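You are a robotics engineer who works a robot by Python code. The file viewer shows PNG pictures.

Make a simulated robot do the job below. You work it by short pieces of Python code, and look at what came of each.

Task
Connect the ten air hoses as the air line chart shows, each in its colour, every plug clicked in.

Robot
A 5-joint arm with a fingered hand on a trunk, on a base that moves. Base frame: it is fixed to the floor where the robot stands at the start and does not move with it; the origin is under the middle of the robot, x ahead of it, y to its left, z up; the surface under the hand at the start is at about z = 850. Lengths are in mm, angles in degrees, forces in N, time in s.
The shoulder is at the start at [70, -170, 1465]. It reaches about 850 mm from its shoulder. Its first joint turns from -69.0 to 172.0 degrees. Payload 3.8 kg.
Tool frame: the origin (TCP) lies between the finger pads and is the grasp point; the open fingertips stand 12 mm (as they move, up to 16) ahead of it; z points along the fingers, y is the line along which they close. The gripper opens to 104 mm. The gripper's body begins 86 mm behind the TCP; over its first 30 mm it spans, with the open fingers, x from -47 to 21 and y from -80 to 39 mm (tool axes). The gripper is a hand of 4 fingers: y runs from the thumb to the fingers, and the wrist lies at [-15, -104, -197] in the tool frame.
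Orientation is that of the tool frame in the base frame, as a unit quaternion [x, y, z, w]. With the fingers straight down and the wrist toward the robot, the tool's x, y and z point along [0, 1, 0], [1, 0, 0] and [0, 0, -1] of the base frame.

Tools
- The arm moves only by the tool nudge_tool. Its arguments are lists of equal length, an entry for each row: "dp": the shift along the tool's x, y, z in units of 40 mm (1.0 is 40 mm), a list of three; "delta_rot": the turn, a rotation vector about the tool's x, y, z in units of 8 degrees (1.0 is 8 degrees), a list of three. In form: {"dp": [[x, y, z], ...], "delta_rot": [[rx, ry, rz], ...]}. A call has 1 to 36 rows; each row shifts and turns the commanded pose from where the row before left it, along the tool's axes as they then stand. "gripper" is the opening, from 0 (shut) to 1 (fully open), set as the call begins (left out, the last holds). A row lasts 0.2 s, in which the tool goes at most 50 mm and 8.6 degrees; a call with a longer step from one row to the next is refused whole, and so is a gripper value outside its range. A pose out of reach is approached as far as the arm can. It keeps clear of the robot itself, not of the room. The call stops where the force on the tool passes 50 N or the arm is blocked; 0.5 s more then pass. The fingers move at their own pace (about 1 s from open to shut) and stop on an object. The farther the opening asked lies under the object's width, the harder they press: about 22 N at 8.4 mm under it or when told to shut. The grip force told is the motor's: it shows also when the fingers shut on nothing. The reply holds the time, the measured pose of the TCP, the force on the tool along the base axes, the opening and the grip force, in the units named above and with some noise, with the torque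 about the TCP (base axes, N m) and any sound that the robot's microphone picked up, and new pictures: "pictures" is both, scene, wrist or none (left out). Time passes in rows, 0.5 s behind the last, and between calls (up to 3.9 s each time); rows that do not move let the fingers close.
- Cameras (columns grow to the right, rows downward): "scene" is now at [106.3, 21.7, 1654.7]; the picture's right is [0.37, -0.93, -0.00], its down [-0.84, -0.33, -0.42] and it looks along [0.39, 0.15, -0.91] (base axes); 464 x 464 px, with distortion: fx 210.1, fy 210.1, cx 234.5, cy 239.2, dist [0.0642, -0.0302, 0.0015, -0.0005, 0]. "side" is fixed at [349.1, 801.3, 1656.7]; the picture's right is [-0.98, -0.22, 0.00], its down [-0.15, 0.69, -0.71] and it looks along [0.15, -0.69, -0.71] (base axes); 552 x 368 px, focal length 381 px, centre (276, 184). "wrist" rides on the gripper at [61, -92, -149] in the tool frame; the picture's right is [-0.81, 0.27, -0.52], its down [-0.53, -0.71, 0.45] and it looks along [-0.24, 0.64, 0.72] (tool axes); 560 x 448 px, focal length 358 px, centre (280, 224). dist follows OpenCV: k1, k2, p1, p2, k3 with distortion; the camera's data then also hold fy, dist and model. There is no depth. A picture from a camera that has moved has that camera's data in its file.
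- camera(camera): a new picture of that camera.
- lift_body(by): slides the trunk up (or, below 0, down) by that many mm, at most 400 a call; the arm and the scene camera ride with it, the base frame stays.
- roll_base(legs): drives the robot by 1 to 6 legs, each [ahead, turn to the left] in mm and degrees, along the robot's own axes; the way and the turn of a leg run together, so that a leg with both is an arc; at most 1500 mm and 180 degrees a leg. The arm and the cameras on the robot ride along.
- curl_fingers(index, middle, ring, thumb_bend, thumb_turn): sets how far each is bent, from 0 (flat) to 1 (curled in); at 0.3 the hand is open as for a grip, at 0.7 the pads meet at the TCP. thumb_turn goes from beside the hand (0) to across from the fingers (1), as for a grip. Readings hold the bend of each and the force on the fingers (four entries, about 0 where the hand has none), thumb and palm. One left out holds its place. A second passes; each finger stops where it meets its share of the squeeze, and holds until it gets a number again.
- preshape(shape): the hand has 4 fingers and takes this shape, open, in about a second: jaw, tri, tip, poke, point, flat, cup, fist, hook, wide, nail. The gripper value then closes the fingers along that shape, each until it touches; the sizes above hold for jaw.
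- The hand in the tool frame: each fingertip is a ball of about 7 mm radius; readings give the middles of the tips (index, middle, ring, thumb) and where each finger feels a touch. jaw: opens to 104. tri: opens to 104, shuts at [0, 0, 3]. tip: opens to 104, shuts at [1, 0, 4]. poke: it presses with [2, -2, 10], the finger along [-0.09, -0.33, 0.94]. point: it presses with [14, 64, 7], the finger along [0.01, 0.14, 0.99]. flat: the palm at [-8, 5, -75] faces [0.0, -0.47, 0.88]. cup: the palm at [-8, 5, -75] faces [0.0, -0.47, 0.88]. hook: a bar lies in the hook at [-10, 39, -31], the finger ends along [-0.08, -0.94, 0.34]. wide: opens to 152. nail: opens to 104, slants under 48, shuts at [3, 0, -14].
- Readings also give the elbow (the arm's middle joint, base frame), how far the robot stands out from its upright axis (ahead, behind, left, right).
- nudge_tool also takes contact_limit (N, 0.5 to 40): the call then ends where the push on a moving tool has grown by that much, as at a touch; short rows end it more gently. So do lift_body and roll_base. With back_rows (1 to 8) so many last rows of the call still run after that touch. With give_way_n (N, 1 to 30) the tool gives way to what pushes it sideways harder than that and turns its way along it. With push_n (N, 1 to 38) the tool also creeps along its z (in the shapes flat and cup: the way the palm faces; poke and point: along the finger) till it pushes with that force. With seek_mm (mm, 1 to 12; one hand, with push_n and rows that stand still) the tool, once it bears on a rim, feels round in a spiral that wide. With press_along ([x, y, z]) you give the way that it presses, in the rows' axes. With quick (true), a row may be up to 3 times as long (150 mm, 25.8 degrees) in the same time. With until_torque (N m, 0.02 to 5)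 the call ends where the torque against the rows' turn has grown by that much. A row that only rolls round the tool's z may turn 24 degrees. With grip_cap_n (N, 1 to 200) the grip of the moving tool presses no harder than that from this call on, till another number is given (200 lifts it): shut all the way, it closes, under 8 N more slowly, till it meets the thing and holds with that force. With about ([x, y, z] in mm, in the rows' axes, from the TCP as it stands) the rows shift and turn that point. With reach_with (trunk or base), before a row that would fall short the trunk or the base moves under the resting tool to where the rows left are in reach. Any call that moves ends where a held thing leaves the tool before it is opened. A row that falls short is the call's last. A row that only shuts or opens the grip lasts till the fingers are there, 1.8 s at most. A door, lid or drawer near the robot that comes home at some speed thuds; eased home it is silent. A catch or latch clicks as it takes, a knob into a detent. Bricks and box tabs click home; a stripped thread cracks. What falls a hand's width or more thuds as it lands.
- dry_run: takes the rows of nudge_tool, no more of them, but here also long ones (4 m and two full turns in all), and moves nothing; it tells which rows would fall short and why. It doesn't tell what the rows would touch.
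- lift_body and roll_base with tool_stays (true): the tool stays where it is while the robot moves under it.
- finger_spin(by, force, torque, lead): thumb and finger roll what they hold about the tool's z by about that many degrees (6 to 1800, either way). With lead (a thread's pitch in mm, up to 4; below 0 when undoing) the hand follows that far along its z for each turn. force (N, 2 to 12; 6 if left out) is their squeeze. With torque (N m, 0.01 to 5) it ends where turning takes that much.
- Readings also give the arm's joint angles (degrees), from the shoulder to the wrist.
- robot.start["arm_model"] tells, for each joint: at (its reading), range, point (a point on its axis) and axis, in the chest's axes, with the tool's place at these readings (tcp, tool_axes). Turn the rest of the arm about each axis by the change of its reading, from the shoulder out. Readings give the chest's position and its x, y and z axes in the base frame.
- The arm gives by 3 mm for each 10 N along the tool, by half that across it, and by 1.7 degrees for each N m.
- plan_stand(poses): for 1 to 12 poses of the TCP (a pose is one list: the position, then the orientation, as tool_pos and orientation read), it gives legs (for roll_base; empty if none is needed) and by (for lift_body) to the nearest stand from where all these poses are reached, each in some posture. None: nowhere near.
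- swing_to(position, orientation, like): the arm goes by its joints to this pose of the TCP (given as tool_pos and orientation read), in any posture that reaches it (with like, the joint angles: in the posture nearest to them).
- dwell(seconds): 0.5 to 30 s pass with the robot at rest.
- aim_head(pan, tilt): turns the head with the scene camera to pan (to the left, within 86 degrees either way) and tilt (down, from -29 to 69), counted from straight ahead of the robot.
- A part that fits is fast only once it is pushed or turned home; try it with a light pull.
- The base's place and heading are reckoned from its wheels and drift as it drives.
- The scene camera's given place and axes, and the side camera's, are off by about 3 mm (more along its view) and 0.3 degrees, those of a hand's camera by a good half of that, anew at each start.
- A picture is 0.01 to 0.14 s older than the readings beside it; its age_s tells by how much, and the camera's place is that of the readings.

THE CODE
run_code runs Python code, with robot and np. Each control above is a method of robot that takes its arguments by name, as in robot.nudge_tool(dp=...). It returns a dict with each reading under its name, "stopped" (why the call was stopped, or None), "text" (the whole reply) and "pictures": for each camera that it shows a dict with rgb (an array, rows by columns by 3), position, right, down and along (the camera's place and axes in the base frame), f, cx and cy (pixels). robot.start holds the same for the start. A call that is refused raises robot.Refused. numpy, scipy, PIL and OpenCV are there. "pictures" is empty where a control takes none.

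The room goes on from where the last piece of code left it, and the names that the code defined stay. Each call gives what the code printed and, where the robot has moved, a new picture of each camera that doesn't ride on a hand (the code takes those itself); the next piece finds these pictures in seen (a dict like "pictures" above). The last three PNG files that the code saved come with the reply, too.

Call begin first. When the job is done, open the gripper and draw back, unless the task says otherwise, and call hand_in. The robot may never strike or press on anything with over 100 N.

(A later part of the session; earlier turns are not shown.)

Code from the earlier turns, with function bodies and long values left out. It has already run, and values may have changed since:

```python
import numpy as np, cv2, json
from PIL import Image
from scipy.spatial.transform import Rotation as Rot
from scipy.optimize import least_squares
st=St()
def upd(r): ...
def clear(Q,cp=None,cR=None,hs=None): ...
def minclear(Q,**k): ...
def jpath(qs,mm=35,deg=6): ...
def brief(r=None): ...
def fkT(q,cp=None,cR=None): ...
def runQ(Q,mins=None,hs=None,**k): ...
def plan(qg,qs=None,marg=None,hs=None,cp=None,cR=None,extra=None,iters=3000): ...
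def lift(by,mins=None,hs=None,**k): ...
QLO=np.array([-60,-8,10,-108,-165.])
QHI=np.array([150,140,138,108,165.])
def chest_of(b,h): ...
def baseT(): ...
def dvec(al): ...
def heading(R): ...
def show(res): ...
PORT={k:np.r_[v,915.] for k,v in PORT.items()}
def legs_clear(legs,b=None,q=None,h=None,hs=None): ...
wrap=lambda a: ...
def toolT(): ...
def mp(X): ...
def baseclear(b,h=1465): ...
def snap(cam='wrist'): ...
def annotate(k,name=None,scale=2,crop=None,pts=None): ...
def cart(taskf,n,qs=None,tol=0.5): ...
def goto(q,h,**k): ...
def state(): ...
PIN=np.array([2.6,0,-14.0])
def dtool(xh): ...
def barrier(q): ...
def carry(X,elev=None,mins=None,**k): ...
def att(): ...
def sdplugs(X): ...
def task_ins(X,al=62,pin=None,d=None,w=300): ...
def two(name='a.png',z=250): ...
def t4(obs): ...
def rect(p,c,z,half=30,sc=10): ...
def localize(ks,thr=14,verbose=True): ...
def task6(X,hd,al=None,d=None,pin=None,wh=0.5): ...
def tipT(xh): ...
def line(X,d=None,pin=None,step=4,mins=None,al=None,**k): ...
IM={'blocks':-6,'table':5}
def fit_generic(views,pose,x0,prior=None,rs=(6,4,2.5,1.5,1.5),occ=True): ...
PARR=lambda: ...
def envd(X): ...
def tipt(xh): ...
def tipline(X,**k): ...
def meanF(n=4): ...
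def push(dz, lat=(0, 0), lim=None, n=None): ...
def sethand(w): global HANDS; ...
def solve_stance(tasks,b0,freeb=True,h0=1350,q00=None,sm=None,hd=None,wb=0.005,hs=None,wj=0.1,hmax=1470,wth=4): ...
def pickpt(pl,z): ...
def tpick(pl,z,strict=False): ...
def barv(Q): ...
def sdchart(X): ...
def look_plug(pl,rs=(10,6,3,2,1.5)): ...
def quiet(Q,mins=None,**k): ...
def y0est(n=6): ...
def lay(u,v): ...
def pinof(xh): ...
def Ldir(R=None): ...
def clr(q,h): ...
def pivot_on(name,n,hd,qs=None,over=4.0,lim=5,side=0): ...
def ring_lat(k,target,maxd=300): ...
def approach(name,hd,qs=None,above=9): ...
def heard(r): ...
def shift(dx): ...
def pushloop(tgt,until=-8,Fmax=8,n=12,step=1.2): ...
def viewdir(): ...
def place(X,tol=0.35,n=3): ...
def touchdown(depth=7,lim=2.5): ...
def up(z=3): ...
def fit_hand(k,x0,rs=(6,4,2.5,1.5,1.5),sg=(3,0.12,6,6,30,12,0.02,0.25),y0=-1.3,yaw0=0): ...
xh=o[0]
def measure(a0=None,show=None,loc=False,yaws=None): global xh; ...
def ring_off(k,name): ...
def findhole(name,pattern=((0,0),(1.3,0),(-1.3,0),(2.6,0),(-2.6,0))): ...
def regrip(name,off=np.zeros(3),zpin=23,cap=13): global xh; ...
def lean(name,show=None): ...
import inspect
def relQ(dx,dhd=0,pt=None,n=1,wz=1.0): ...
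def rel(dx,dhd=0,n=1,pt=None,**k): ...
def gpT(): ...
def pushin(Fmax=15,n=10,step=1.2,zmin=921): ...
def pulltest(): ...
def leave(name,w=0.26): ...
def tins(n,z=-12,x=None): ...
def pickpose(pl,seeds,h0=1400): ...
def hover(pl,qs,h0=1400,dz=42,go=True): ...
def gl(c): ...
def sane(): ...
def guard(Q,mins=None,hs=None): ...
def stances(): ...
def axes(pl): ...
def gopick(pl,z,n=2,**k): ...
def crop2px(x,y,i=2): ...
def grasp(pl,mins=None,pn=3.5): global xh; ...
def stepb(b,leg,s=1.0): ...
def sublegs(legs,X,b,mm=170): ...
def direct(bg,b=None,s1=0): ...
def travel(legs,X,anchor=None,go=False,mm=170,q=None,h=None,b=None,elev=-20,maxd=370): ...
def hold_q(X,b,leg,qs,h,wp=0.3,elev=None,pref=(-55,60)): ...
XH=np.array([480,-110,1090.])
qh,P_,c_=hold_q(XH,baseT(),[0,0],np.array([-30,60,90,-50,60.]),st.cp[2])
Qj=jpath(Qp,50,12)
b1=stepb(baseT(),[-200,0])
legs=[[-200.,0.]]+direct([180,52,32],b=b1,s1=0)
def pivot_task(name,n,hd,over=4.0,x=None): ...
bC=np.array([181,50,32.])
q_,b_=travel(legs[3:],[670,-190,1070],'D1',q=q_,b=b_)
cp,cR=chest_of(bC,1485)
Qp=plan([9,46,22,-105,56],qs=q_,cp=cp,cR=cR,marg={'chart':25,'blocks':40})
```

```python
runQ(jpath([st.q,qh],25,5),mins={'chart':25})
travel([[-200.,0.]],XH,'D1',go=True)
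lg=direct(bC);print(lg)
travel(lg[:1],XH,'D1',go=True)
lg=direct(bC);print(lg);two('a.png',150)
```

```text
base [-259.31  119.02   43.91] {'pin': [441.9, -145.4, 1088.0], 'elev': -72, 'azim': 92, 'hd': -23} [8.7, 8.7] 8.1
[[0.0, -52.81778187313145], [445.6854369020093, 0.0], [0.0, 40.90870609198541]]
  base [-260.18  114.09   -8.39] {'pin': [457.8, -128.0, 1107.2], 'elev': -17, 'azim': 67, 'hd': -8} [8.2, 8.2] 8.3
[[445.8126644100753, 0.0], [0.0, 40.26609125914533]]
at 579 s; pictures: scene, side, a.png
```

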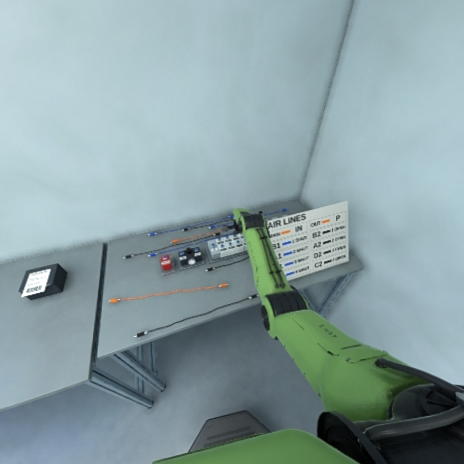

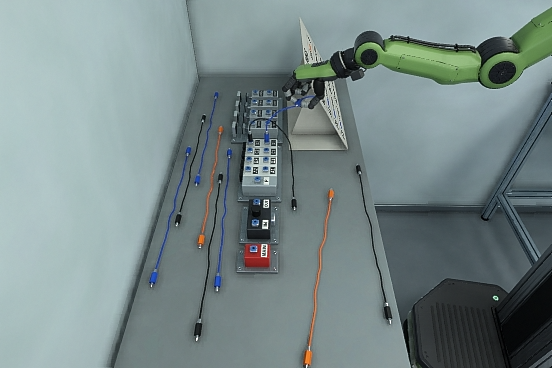

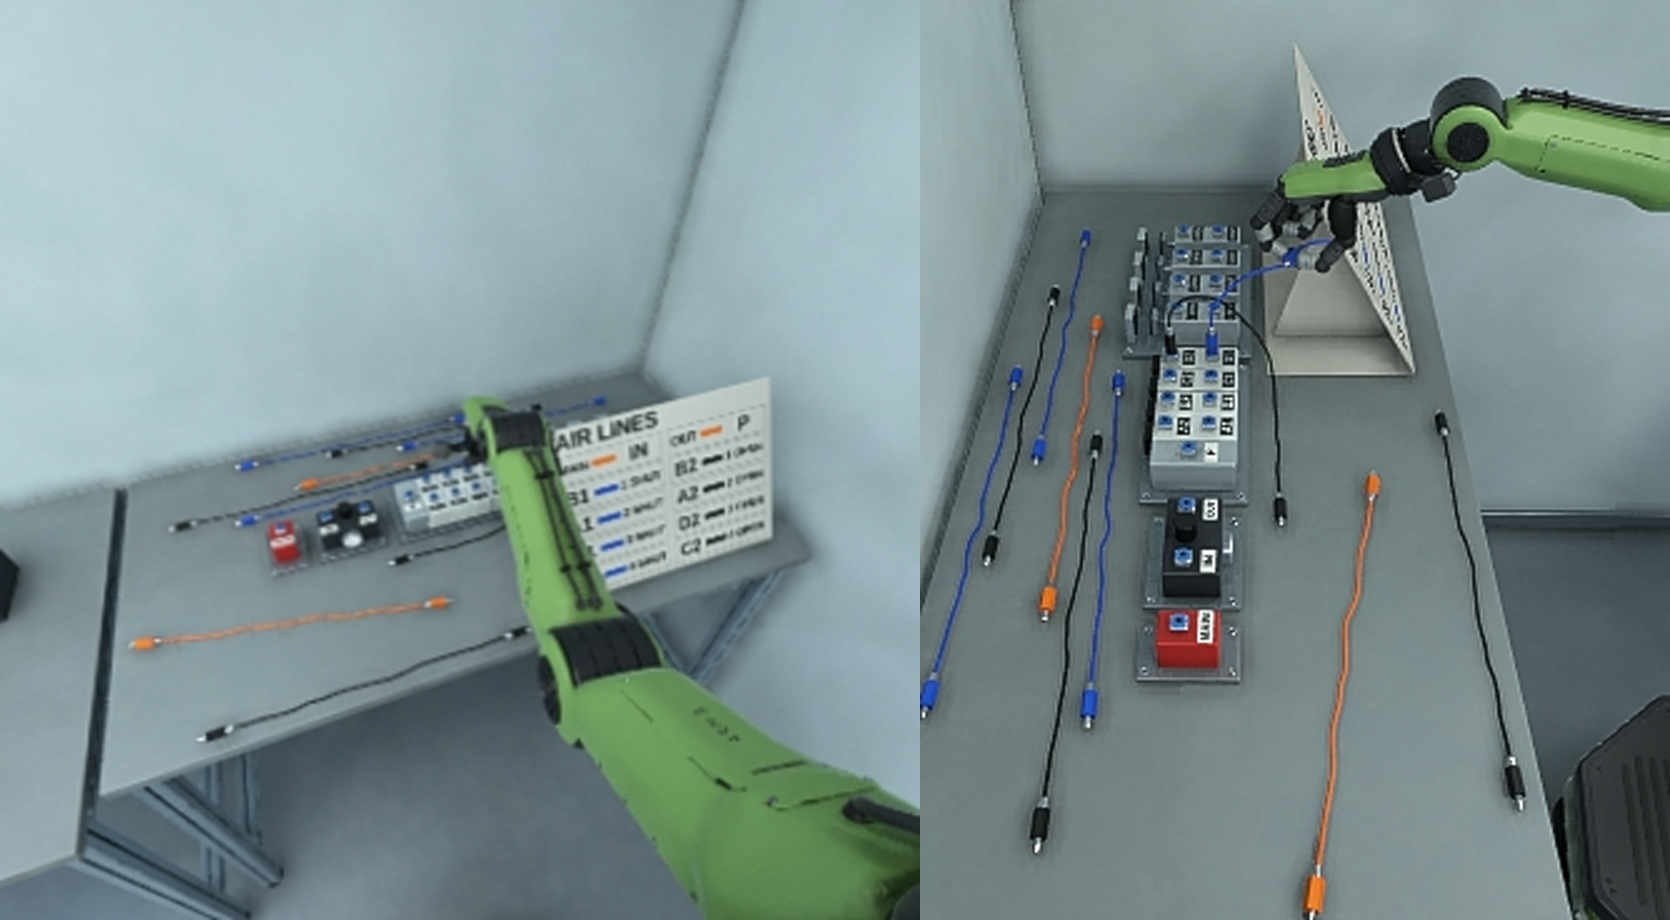

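```python
def hold(X,**k):
    q,P,c=hold_q(np.array(X,float),baseT(),[0,0],st.q.copy(),st.cp[2],**k);print('  hold',q.round(),P[0].round(),round(c))
    if c<35: raise Exception('hold')
    runQ(jpath([st.q,q],30,6),mins={'blocks':30,'table':40,'chart':30})
hold([470,-40,1130]);hold([540,-50,1110])
lg=direct(bC);print(lg);i0=0 if abs(lg[0][0])>1 else 1
if i0: travel(lg[:1],[540,-50,1110],'D1',go=True)
travel([[lg[i0][0]*2/3,0]],[610,-100,1085],'D1',go=True)
k=snap();localize([k]);lg=direct(bC);print(lg,baseT());annotate(k,'b.png',1.5);two('a.png',150)
```

```text
hold [ 41.  -7.  60. -56.  59.] [ 470.  -41. 1130.] 109
  hold [ 53.  -6.  28. -27.  61.] [ 527.  -51. 1114.] 110
[[445.8126644100753, 0.0], [0.0, 40.26609125914533]]
  base [31.96 73.32 -8.59] {'pin': [684.1, -109.7, 1083.2], 'elev': -17, 'azim': 43, 'hd': 21} [7.9, 7.9] 7.7
localize n 3 shift [1.65 1.37 0.12 0.67] rms 0.04 dz 0.46
[[0.0, -0.5907203971910917], [149.7135383055264, 0.0], [0.0, 41.066385990330616]] [33.16 73.59 -8.48]
at 593 s; pictures: scene, side, b.png, a.png
```

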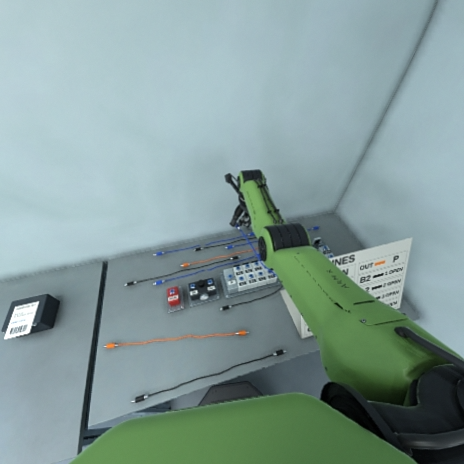

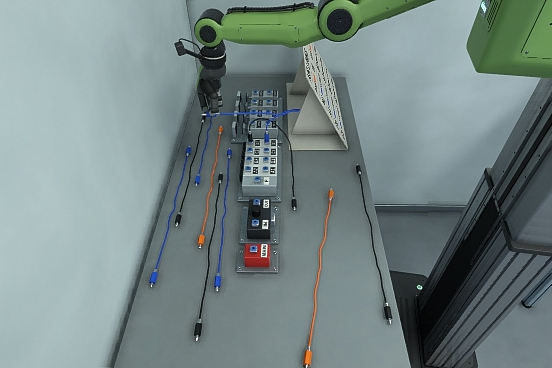

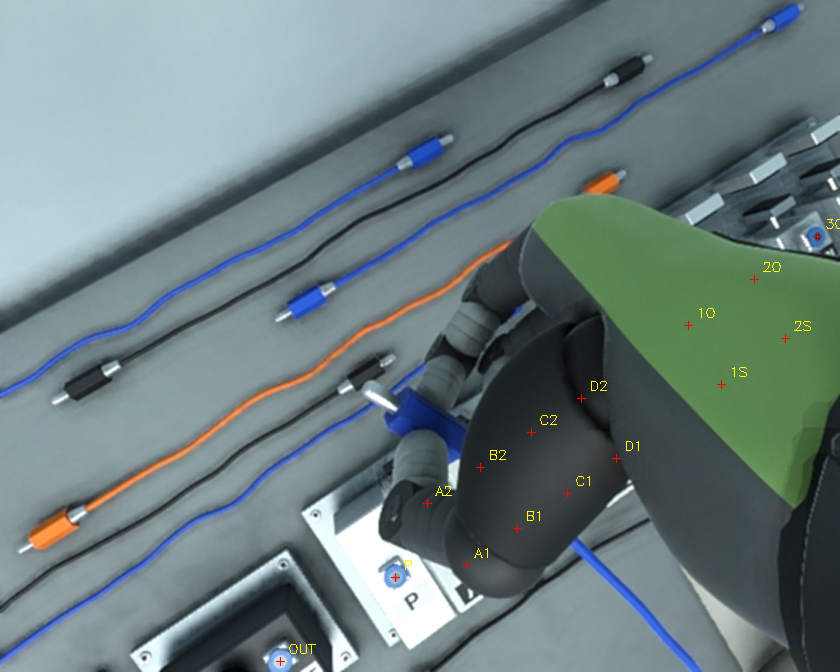

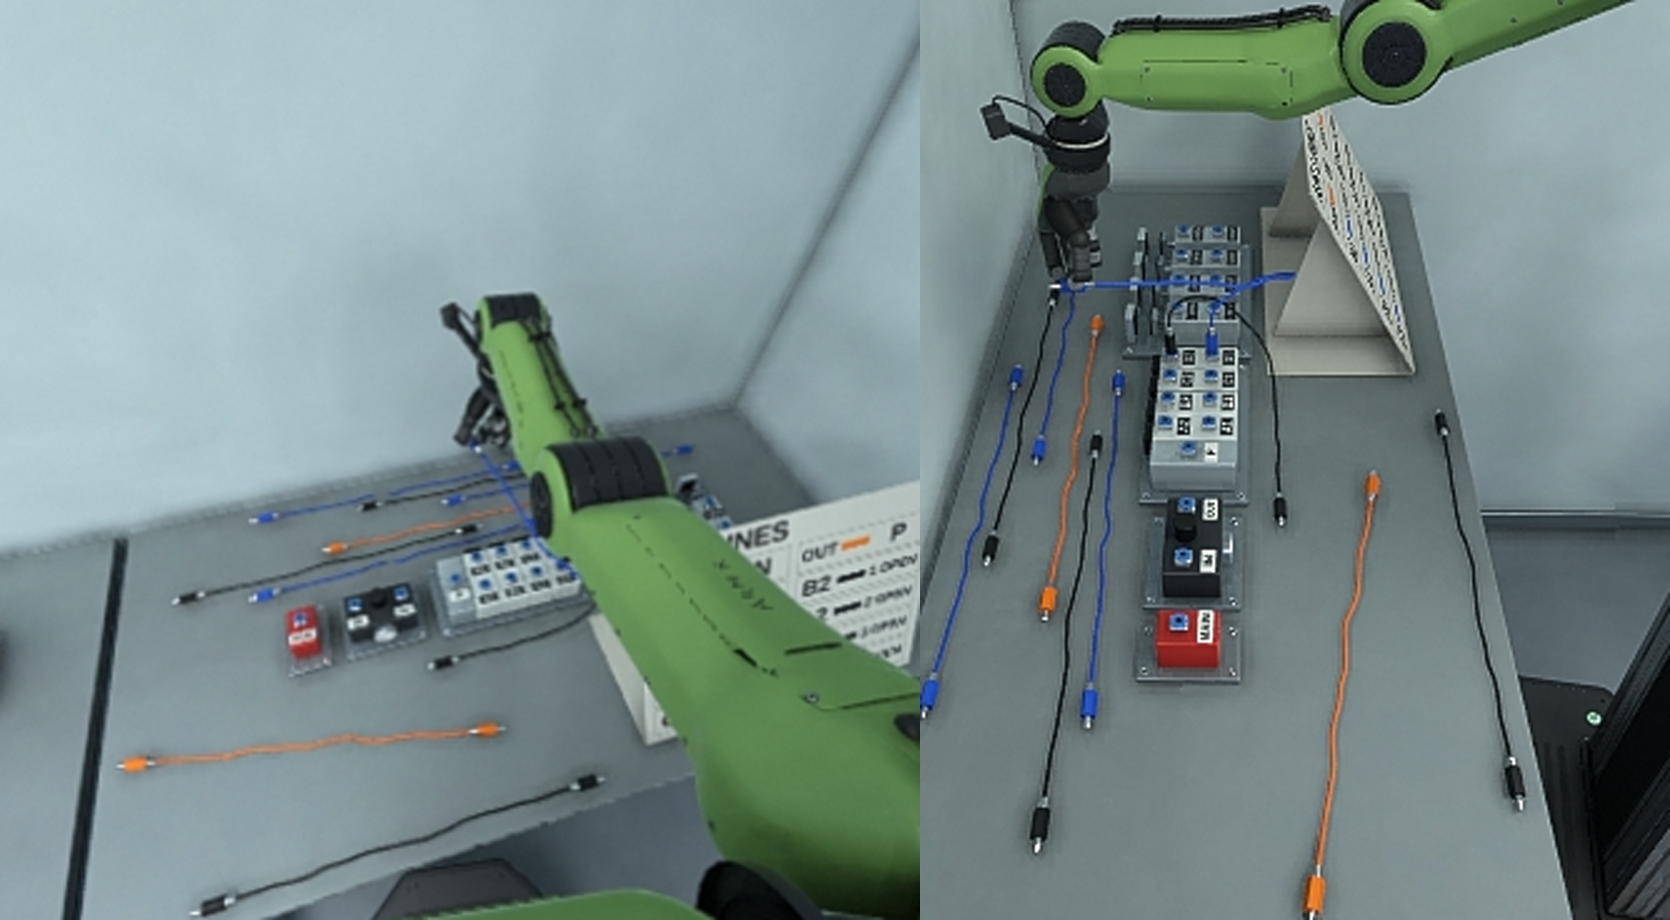

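```python
measure(a0=[90,105,118]);print(meanF(3))
travel([[149.,0]],[610,-110,1080],'D1',go=True)
travel([[0,32-baseT()[2]]],[670,-190,1070],'D1',go=True)
k,im=measure(loc=True);print(baseT());annotate(k,'b.png',1.5);two('a.png',150)
```

```text
xh [  3.18  -1.3  -12.34  -0.35  90.81  41.06] inl 0.82 130 [-0.01 -0.08] tip [ 28.18  -1.46 -12.69]
[-0.05 -0.08  0.13]
  base [177.6   49.9   -8.58] {'pin': [681.0, -119.4, 1080.0], 'elev': 17, 'azim': 35, 'hd': -3} [7.7, 7.8] 7.3
  base [177.33  52.71  31.72] {'pin': [694.3, -134.3, 1068.9], 'elev': -48, 'azim': 104, 'hd': -4} [7.8, 7.9] 7.4
localize: too few 0
  xh [  3.16  -1.26 -12.77  -1.24  97.93  42.29] inl 0.83 116 [-0.02 -0.09] tip [ 27.91  -1.8  -16.21]
[177.43  52.69  31.72]
at 611 s; pictures: scene, side, b.png, a.png
```

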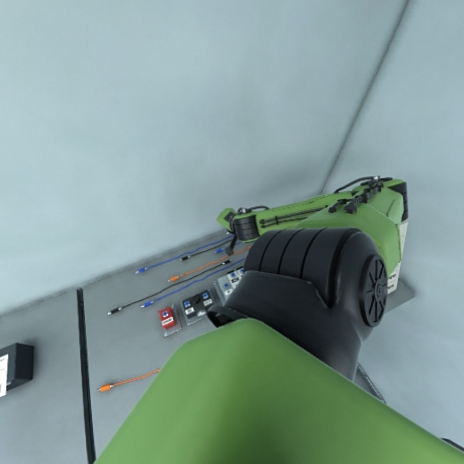

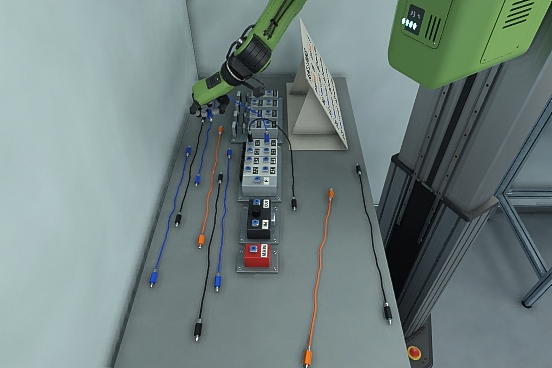

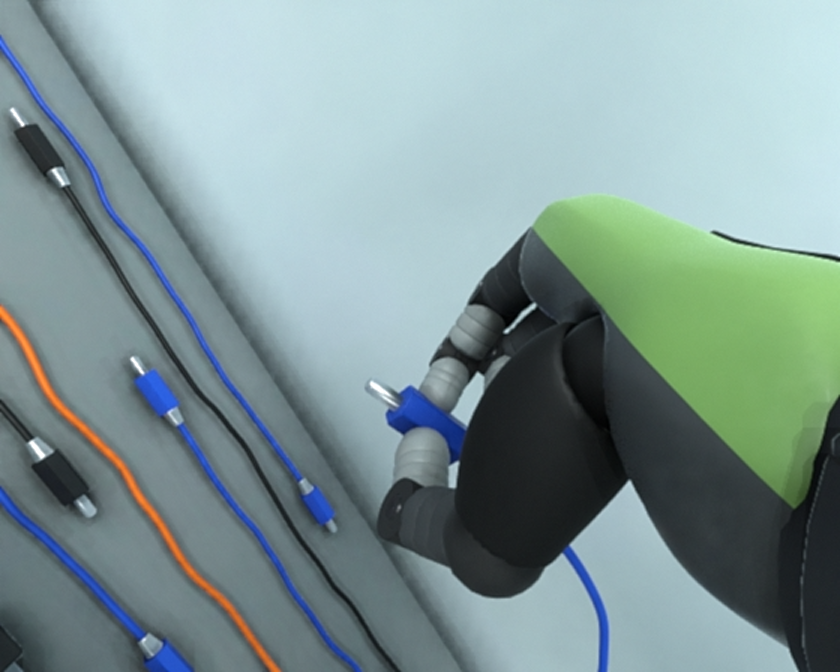

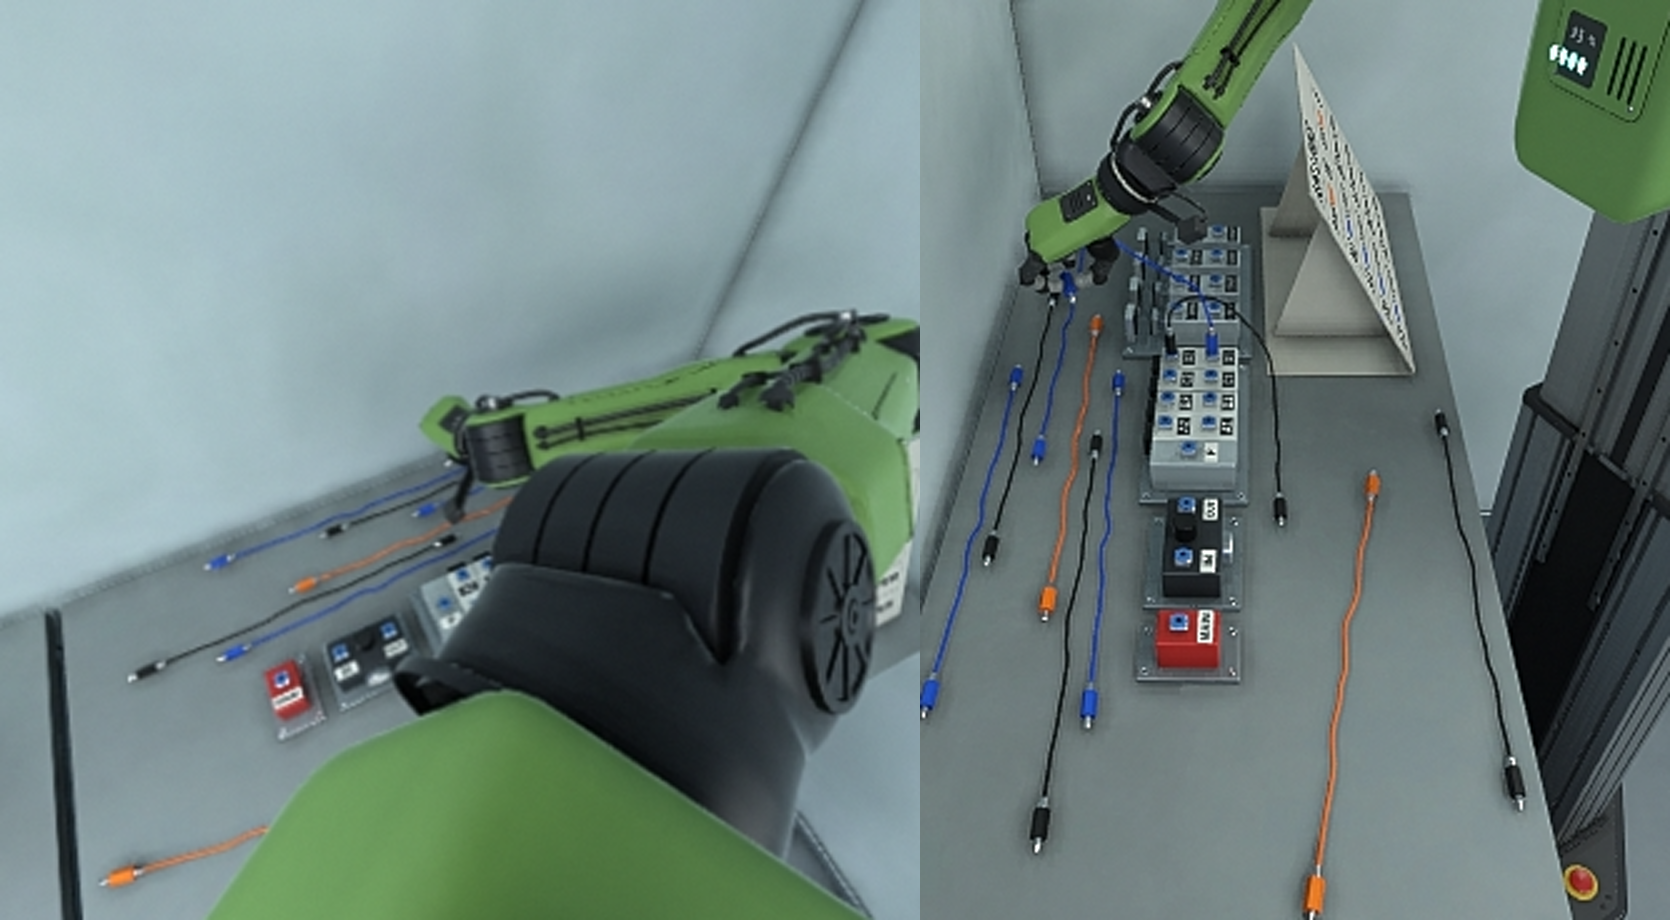

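```python
def showpath(Qp,mm=70,deg=18,**k):
    for x_ in jpath(Qp,mm,deg): p_,R_=fkT(x_,**k);print(x_.round(),(p_+R_@PIN).round(),round(heading(R_)),list(minclear(x_,**k).values()))
qC=np.array([9,46,22,-105,56.]);qmid=np.array([-27,57,84,-80,58.])
showpath([st.q,qmid,qC])
runQ(jpath([st.q,qmid,qC],25,5),mins={'back':40,'chart':40})
k,im=measure(loc=False);localize([k]);annotate(k,'b.png',2);print(baseT(),meanF(3))
```

```text
[-38.  65. 123. -61.  60.] [ 696. -134. 1068.] -4 [210, 127, 111, 333, 150]
[-36.  63. 115. -65.  59.] [ 716. -192. 1052.] -19 [194, 118, 88, 337, 131]
[-34.  62. 108. -68.  59.] [ 725. -250. 1039.] -33 [181, 111, 75, 341, 129]
[-31.  60. 100. -72.  59.] [ 724. -306. 1030.] -47 [172, 104, 74, 346, 121]
[-29.  59.  92. -76.  58.] [ 714. -358. 1023.] -59 [164, 97, 81, 351, 113]
[-27.  57.  84. -80.  58.] [ 694. -405. 1018.] -71 [160, 91, 94, 310, 107]
[-23.  56.  76. -83.  58.] [ 686. -435. 1018.] -80 [160, 88, 97, 279, 107]
[-18.  54.  69. -86.  58.] [ 672. -459. 1018.] -89 [160, 84, 107, 254, 107]
[-14.  53.  61. -89.  57.] [ 653. -474. 1017.] -98 [158, 82, 108, 232, 104]
[ -9.  52.  53. -92.  57.] [ 631. -482. 1014.] -108 [156, 81, 101, 219, 97]
[ -5.  50.  45. -96.  57.] [ 607. -482. 1012.] -117 [152, 82, 96, 214, 93]
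[ -0.  49.  38. -99.  56.] [ 583. -475. 1009.] -126 [142, 85, 94, 217, 90]
[   4.   47.   30. -102.   56.] [ 559. -460. 1007.] -135 [132, 88, 94, 228, 81]
[   9.   46.   22. -105.   56.] [ 536. -439. 1007.] -143 [122, 68, 96, 246, 70]
  xh [  2.6   -1.16 -11.62   1.43  97.57  53.67] inl 0.88 118 [ 0.02 -0.19] tip [ 27.37  -0.53 -14.91]
localize n 3 shift [ 1.44  1.88  0.22 -0.93] rms 0.07 dz -0.47
[176.83  53.06  31.94] [ 0.42 -0.05  0.05]
at 618 s; pictures: scene, side, b.png
```

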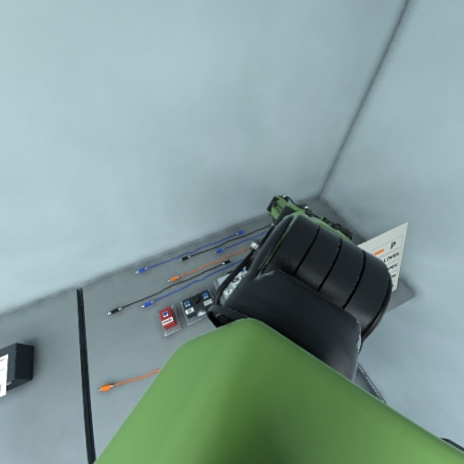

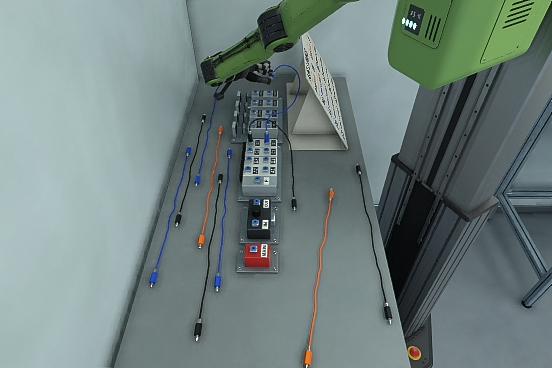

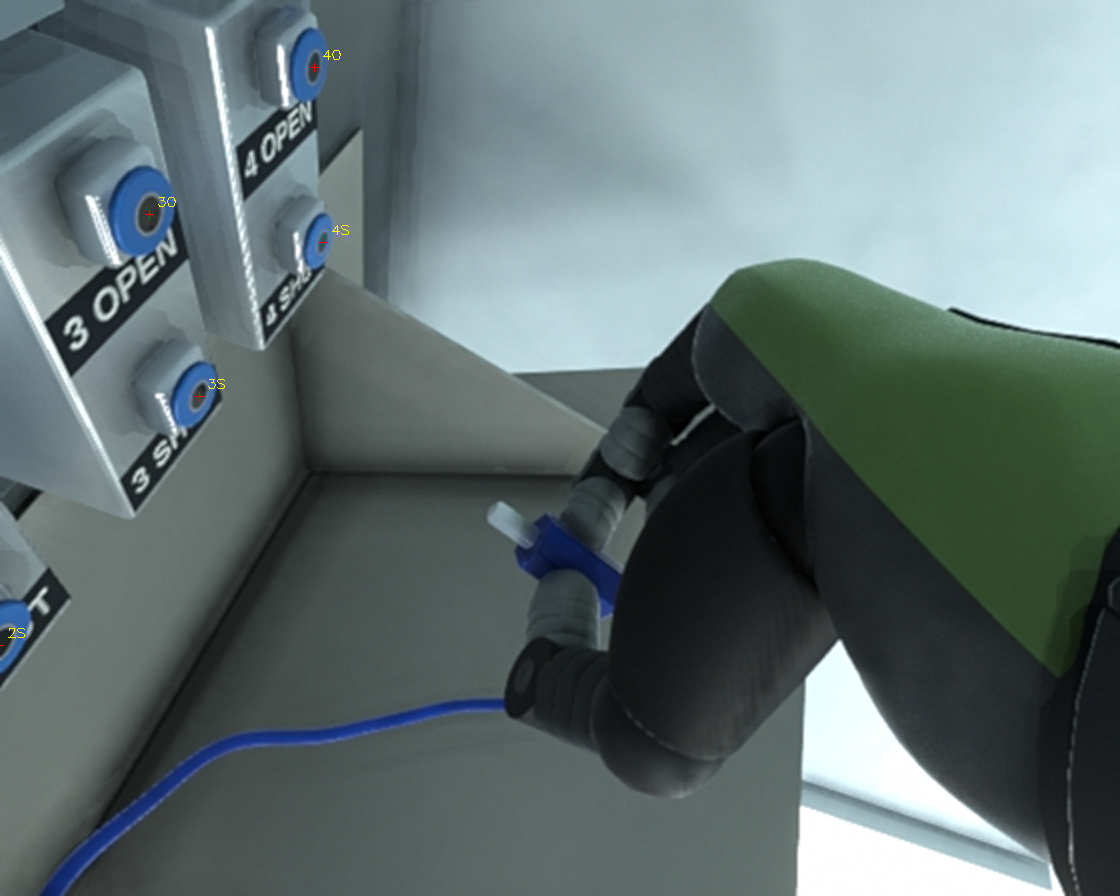

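```python
pivot_on('3S',(1,0),-141,qs=[10,44,18,-98,57])
k,im=measure(a0=[70,76,84],show='a.png');print(st.q,st.cp[2],heading(toolT()[1]));state()
```

```text
pivot [  9.91  45.08  18.67 -99.03  56.29] 1425 0.0 L [1. 0. 0.] start [ 520.49 -439.18  926.15] end [ 539.52 -439.75  927.85] {'table': 54, 'chart': 46, 'back': 104, 'right': 245, 'blocks': 2}
[ 13.17  45.13  11.3  -96.37  56.94] {'table': 52, 'chart': 43, 'back': 111, 'right': 244, 'blocks': -1}
  xh [  2.92  -1.16 -12.26   0.71  97.22  46.67] inl 0.95 129 [ 0.02 -0.34] tip [ 27.72  -0.85 -15.4 ]
Traceback (most recent call last):
  File "code82", line 30, in pivot_on
    p,R=fkT(st.q);p0=p+R@pn;Q=cart(lambda s:task_ins(p0+(Xe-p0)*s,69,pn),14);quiet(Q,IM,contact_limit=lim);F=meanF();print('  F',F,'short',(Xe-(toolT()[0]+toolT()[1]@pn))@n)
                                                                             ~~~~~^^^^^^^^^^^^^^^^^^^^^^^^
  File "code79", line 4, in quiet
    guard(Q,mins);r=_runQ(Q,**k)
    ~~~~~^^^^^^^^
  File "code115", line 12, in guard
    def guard(Q,mins=None,hs=None): sane();return _guard0(Q,mins,hs)
                                                  ~~~~~~~^^^^^^^^^^^
  File "code14", line 9, in guard
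    if v.min()<lim: raise Exception(f'guard {k} {v.min():.1f} start {v[0]:.1f}')
                    ^^^^^^^^^^^^^^^^^^^^^^^^^^^^^^^^^^^^^^^^^^^^^^^^^^^^^^^^^^^^
Exception: guard chart 14.1 start 43.7
at 623 s; pictures: scene, side
```

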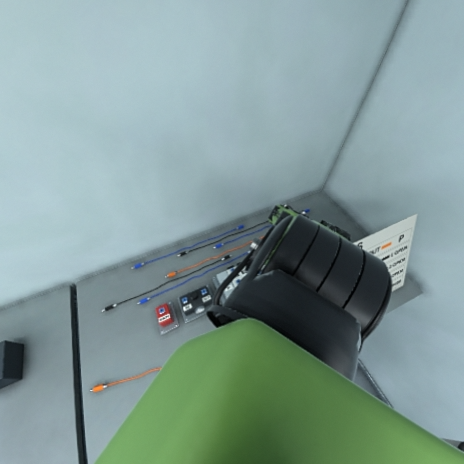

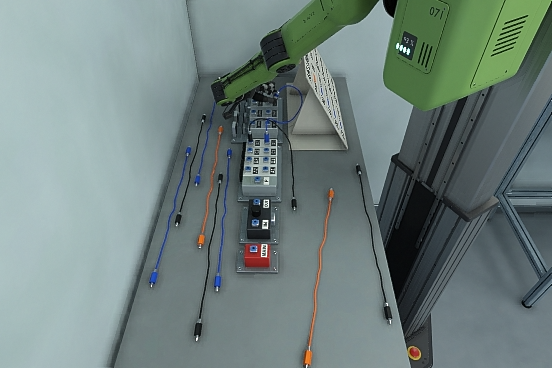

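```python
def ptT(pt): p,R=toolT();return p+R@pt
pn=pinof(xh);lev=np.linalg.norm(tipt(xh)-pn);Xe=PORT['3S']+[-11.25+4,0,0];Xe[2]=903.2+lev
print(st.q,st.cp[2],ptT(pn),tipT(xh),Xe,heading(toolT()[1]))
Q,e=relQ(Xe-ptT(pn),0,pn,n=14);print(e,Q[-1],minclear(Q[-1]))
```

```text
[  8.1  43.4  19.1 -96.9  57.5] 1440.7 [ 520.79 -438.42  926.1 ] [ 532.66 -438.23  904.  ] [ 539.52 -439.75  928.28] -139.3788088670982
[ 0.94 -2.38  1.26] [  9.44  44.23  19.57 -95.61  56.92] {'table': 63, 'chart': 52, 'back': 108, 'right': 246, 'blocks': 11}
at 623 s; pictures: none, as the robot has not moved
```

```python
def relto(X,pt,step=1.5,dhd=0,**k):
    d=np.array(X,float)-ptT(pt);return rel(d,dhd,n=max(1,int(np.ceil(np.linalg.norm(d)/step))),pt=pt,**k)
relto(Xe,pn,1.4,contact_limit=5);F=meanF();print(F,Xe-ptT(pn));state()
rel([-7,0,1],n=3,pt=pn);lift(19,mins=IM)
k,im=measure(a0=[70,76,84],show='a.png');print(st.q,st.cp[2],heading(toolT()[1]));state()
```

```text
[-1.15 -0.02 -0.03] [ 0.28 -0.26  0.25]
  pin [ 540.82 -440.58  928.93] F [-1.2, -0.7, -0.3] [-1.13, -0.24, -0.03] w 6.6 ff 10.1 [8.7, 0.0, 0.0, 0.1, 8.2, 0.0] tips [[5.3, 9.9, -13.7], [3.2, -13.8, -14.5]] touch [[3.6, 6.2, -11.5], None, None, [3.6, -7.3, -12.5]] h 1440.7
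  xh [  2.78  -1.16 -13.07  -7.5   62.1   73.25] inl 0.9 138 [ 0.01 -0.17] tip [24.69 -4.43 -1.47]
[  8.8  44.   19.7 -96.4  57.1] 1460.9 -138.40995187237678
  pin [ 533.58 -440.27  949.62] F [-0.1, 0.1, -0.3] [-0.53, -0.43, -0.19] w 6.6 ff 10.3 [8.7, 0.0, 0.1, 0.0, 8.7, 0.1] tips [[5.3, 9.9, -13.7], [3.2, -13.8, -14.5]] touch [[4.0, 6.0, -10.7], None, None, [3.8, -7.0, -11.8]] h 1460.9
at 630 s; pictures: scene, side, a.png
```

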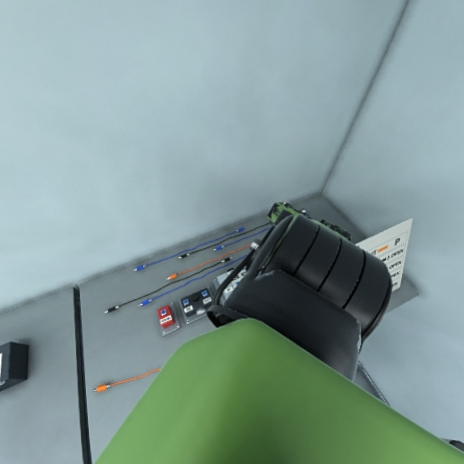

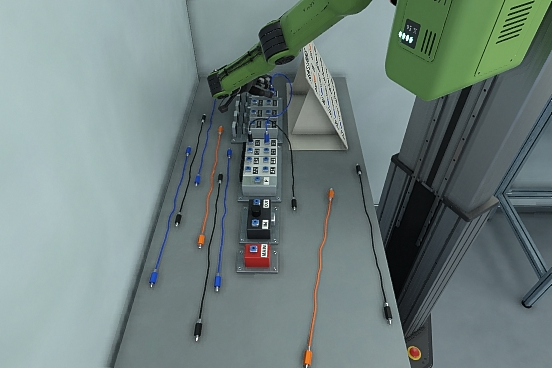

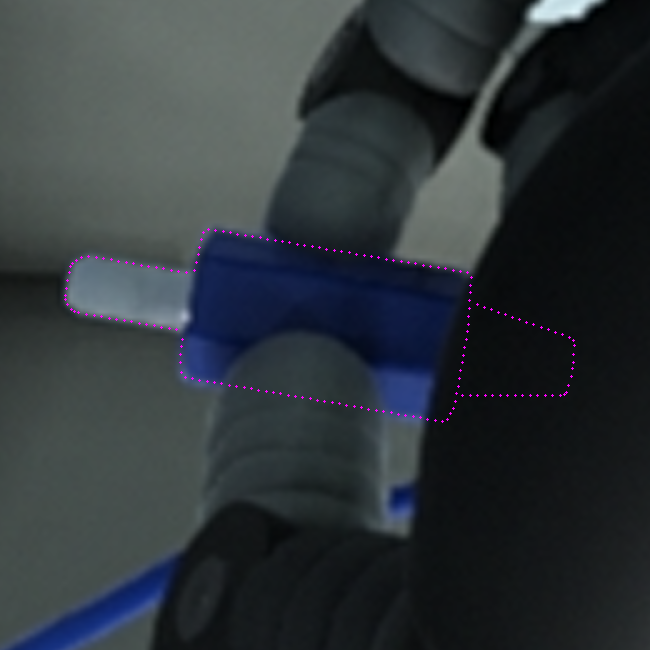

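```python
for z in(3,-12):
  for hd in(-130,-140,-150):
    res=solve_stance([task_ins(PORT['3S']+[0,0,z],d=dtool(xh),pin=tipt(xh))],baseT(),False,1430,[st.q],hd=[hd],sm={'blocks':0,'chart':30});o=res[1][0];print(z,hd,o['q'].round(),round(o['h']),round(o['err'],1),round(o['hd']),list(o['cl'].values()))
R_=toolT()[1];print(R_@dtool(xh))
```

```text
3 -130 [  -1.   43.   37. -102.   68.] 1451 0.0 -130 [69, 30, 119, 249, 16]
3 -140 [   8.   45.   23. -100.   67.] 1440 0.0 -139 [69, 50, 100, 246, 19]
3 -150 [  16.   47.   11. -100.   66.] 1413 0.0 -147 [69, 68, 85, 243, 19]
-12 -130 [   4.   44.   28. -101.   67.] 1432 0.3 -135 [54, 30, 108, 247, 4]
-12 -140 [   8.   45.   23. -100.   67.] 1425 0.0 -139 [54, 40, 100, 246, 4]
-12 -150 [  16.   47.   11. -100.   66.] 1398 0.0 -147 [54, 63, 85, 243, 4]
[-0.1   0.14 -0.99]
at 630 s; pictures: none, as the robot has not moved
```

```python
def alignQ(X,n=1,w=100,wz=0.35):
    # tip to X, plug axis toward vertical, heading kept softly
    t=tipt(xh);d=dtool(xh);p,R=fkT(st.q);pb,Rb=toolT();p0=p+R@t;dx=np.array(X)-(pb+Rb@t);a=Rb@d;ax=np.cross(a,[0,0,-1.]);rv=ax/max(np.linalg.norm(ax),1e-9)*np.arccos(np.clip(-a[2],-1,1))
    def tf(s):
        Rt=Rot.from_rotvec(rv*s).as_matrix()@R
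        return lambda p,R_:np.r_[p+R_@t-p0-dx*s,w*Rot.from_matrix(R_@Rt.T).as_rotvec()*[1,1,wz]]
    return cart(tf,n)
def tilt(): return float(np.degrees(np.arccos(np.clip(-(toolT()[1]@dtool(xh))[2],-1,1))))
def place(X,tol=0.35,n=3):
    for i in range(n):
        e=X-tipT(xh)
        if np.linalg.norm(e[:2])<tol and abs(e[2])<1 and (tilt()<2 or i>0): break
        if i==0 and tilt()>2: quiet(alignQ(X,2),IM)
        else: rel(e*(1 if i==0 else 0.8),pt=tipt(xh))
    return X-tipT(xh)
def inspose(name,hd,qs=None,z=0,sm=None):
    res=solve_stance([task_ins(PORT[name]+[0,0,z],d=dtool(xh),pin=tipt(xh))],baseT(),False,min(st.cp[2],1440),[st.q if qs is None else qs],hd=[hd],sm={'blocks':8,'chart':40,**(sm or {})},hmax=1465);o=res[1][0]
    print('inspose',o['q'].round(),round(o['h']),round(o['err'],1),round(o['hd']),o['cl']);return o
def approach(name,hd,qs=None,above=8,sm=None):
    o=inspose(name,hd,qs,sm=sm);c=clr(o['q'],o['h']-12)
    if o['err']>8 or c['blocks']<-3 or c['chart']<22 or c['back']<10: raise Exception(f'approach pose {c}')
    goto(o['q'],min(o['h']+above+10,1486),mm=15,deg=3,marg={'blocks':12,'chart':22},mins={'blocks':3});place(PORT[name]+[0,0,tipT(xh)[2]-PORT[name][2]],tol=1);lift(PORT[name][2]+above-tipT(xh)[2],mins=IM)
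approach('3S',-143)
k,im=measure(loc=True,yaws=[xh[3],-3]);off=ring_off(k,'3S');print(tipT(xh)-PORT['3S']-off,tilt())
Image.fromarray(annotate(k,None,5,(170,190,340,340))).save('a.png')
```

```text
inspose [  11.   45.   19. -100.   67.] 1431 0.0 -141 {'table': 66, 'chart': 55, 'back': 96, 'right': 245, 'blocks': 16}
localize: too few 1
  xh [  2.86  -1.1  -13.03  -7.21  61.57  78.18] inl 0.88 139 [ 0.01 -0.35] tip [24.67 -4.23 -1.23]
  rings 6 [-0.77 -0.1   0.  ]
[ 1.64 -0.65  8.49] 0.009263780853927745
at 635 s; pictures: scene, side, a.png
```

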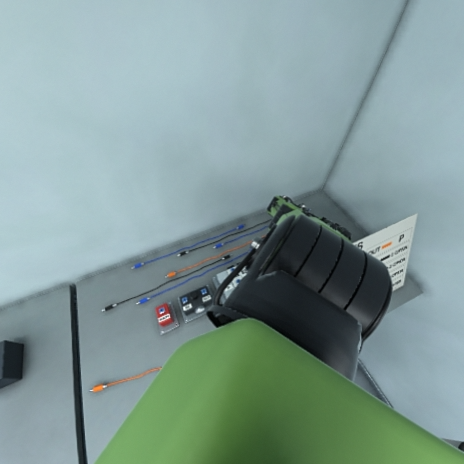

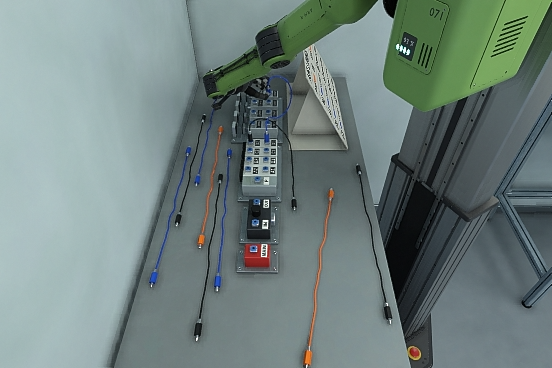

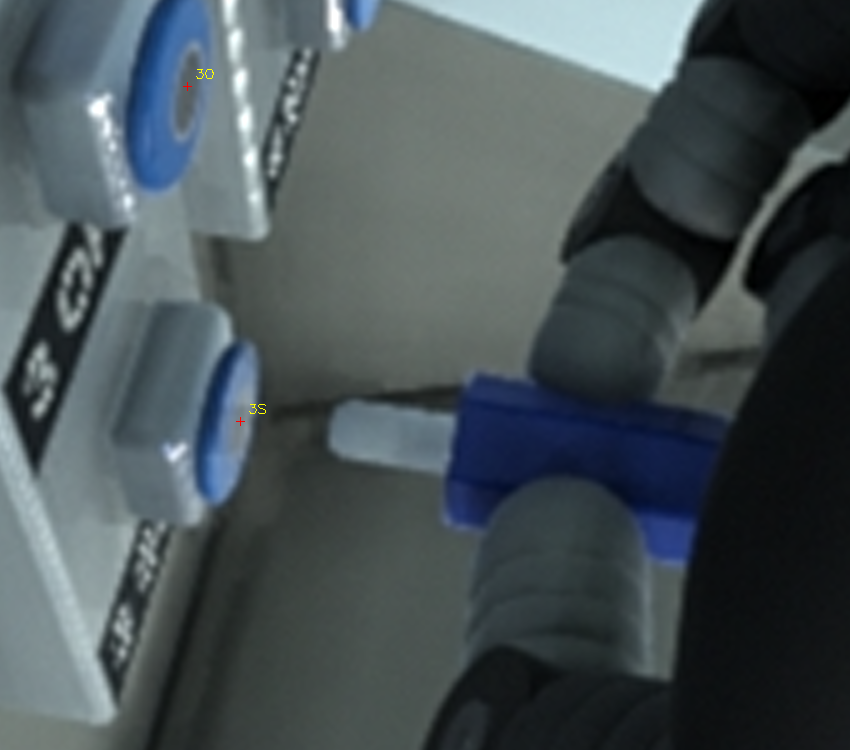

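```python
def findhole(name,pattern=((0,0),(1.3,0),(-1.3,0),(2.6,0),(-2.6,0))):
    for a,b in pattern:
        up(3.5)
        for j in range(3):
            k,im=measure();tgt=PORT[name]+ring_off(k,name);v,w=viewdir();X=tgt+a*v+b*w+[0,0,3.5];e=X-tipT(xh)
            if np.linalg.norm(e[:2])<0.45 and tilt()<3: break
            e=place(X)
            if j==1 and np.linalg.norm(e[:2])<0.45: break
        z,hit=touchdown();print(' try',a,b,'resid',e[:2],'z',round(z,2),hit)
        if z<-2.6: return True,tgt
        r=rel([0,0,-1.2]);F=meanF(3);z=tipT(xh)[2]-tgt[2];print('   then',round(z,2),F)
        if z<-3.2: return True,tgt
    return False,tgt
ok,tgt=findhole('3S');print(ok,meanF(3));state()
k,im=measure();Image.fromarray(np.hstack([annotate(k,None,5,(180,200,330,330)),im])).save('a.png')
```

```text
xh [  2.89  -1.1  -13.05  -7.05  61.32  78.75] inl 0.87 141 [ 0.01 -0.4 ] tip [24.66 -4.17 -1.14]
  rings 5 [-1.    0.09  0.  ]
  xh [  2.68  -1.06 -13.04  -6.71  60.91  79.42] inl 0.86 150 [ 0.01 -0.39] tip [24.37 -3.98 -0.97]
  rings 6 [-1.06 -0.11  0.  ]
 try 0 0 resid [0.36 0.04] z -3.49 True
True [-0.24  0.42 -0.41]
  pin [ 548.42 -440.75  931.66] F [-0.3, 0.5, -1.3] [-0.32, 0.37, -0.41] w 6.6 ff 10.5 [8.9, 0.0, 0.0, 0.1, 9.4, 0.1] tips [[5.3, 9.9, -13.7], [1.3, -13.5, -16.1]] touch [[3.3, 7.0, -12.0], None, None, [4.5, -7.3, -11.9]] h 1430.3
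  xh [  2.45  -0.97 -13.24  -6.85  59.27  77.16] inl 0.79 153 [ 0.01 -0.34] tip [23.79 -3.95 -0.56]
at 640 s; pictures: scene, side, a.png
```

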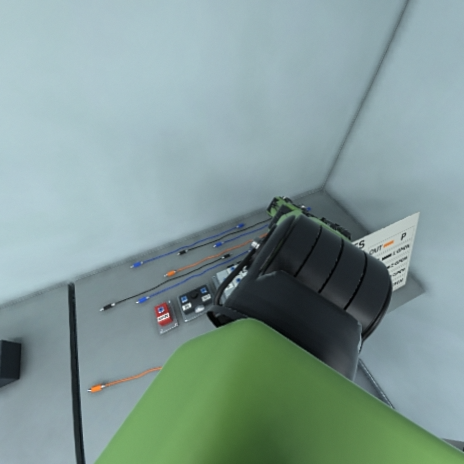

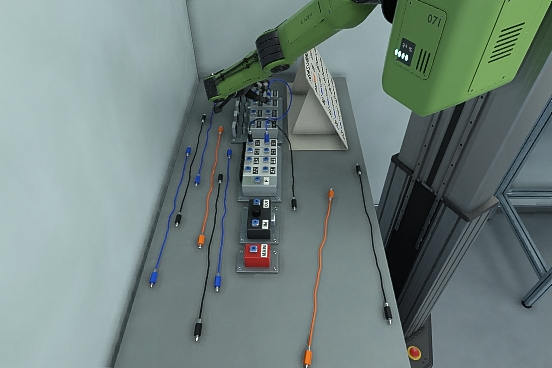

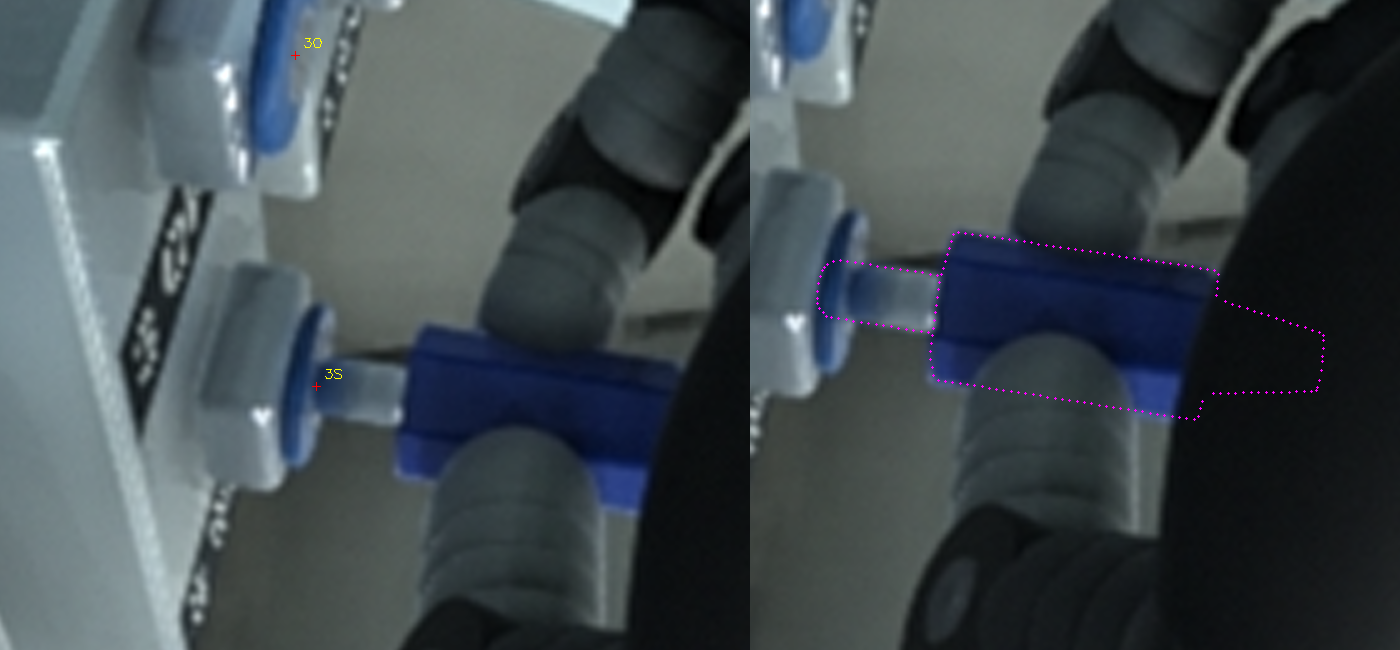

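```python
def pushin(name,Fmax=15,n=10,step=1.2,gain=0.25,maxlat=1.5,zmin=-17):
    F=meanF(3);tot=np.zeros(2);h_=''
    for i in range(n):
        lat=np.clip(F[:2]*gain,-.6,.6)*(np.abs(F[:2])>0.6);new=tot+lat
        if np.linalg.norm(new)>maxlat: new*=maxlat/np.linalg.norm(new)
        lat=new-tot;tot=new
        r=rel(np.r_[lat,-step]);h_=heard(r);F=meanF(3);h_=h_ or heard(st.r);e=tipT(xh)-PORT[name];t=st.r['touch'] or [None]*4;print('  ',e,F,st.r['finger forces'][0::4],st.r['width'],t[0],t[3],h_)
        if h_ or F[2]>Fmax or e[2]<zmin or st.r['finger forces'][0]<2: break
    return h_
h_=pushin('3S',3,n=5);d,c,v,w,k=lean('3S',show='a.png')
```

```text
[-1.53 -1.47 -3.58] [0.59 0.68 3.43] [9.4, 10.4] 6.6 [4.0, 5.8, -10.2] [5.6, -7.9, -10.7] 
  xh [  2.22  -0.96 -13.52  -8.42  60.99  76.87] inl 0.76 139 [ 0.01 -0.36] tip [23.85 -4.63 -1.52]
  rings 5 [-0.79 -0.32  0.  ]
  lean: sideways 0.9 along view 0.5 centre [ 0.14 -0.93 21.74] gap 8.7
at 642 s; pictures: scene, side, a.png
```

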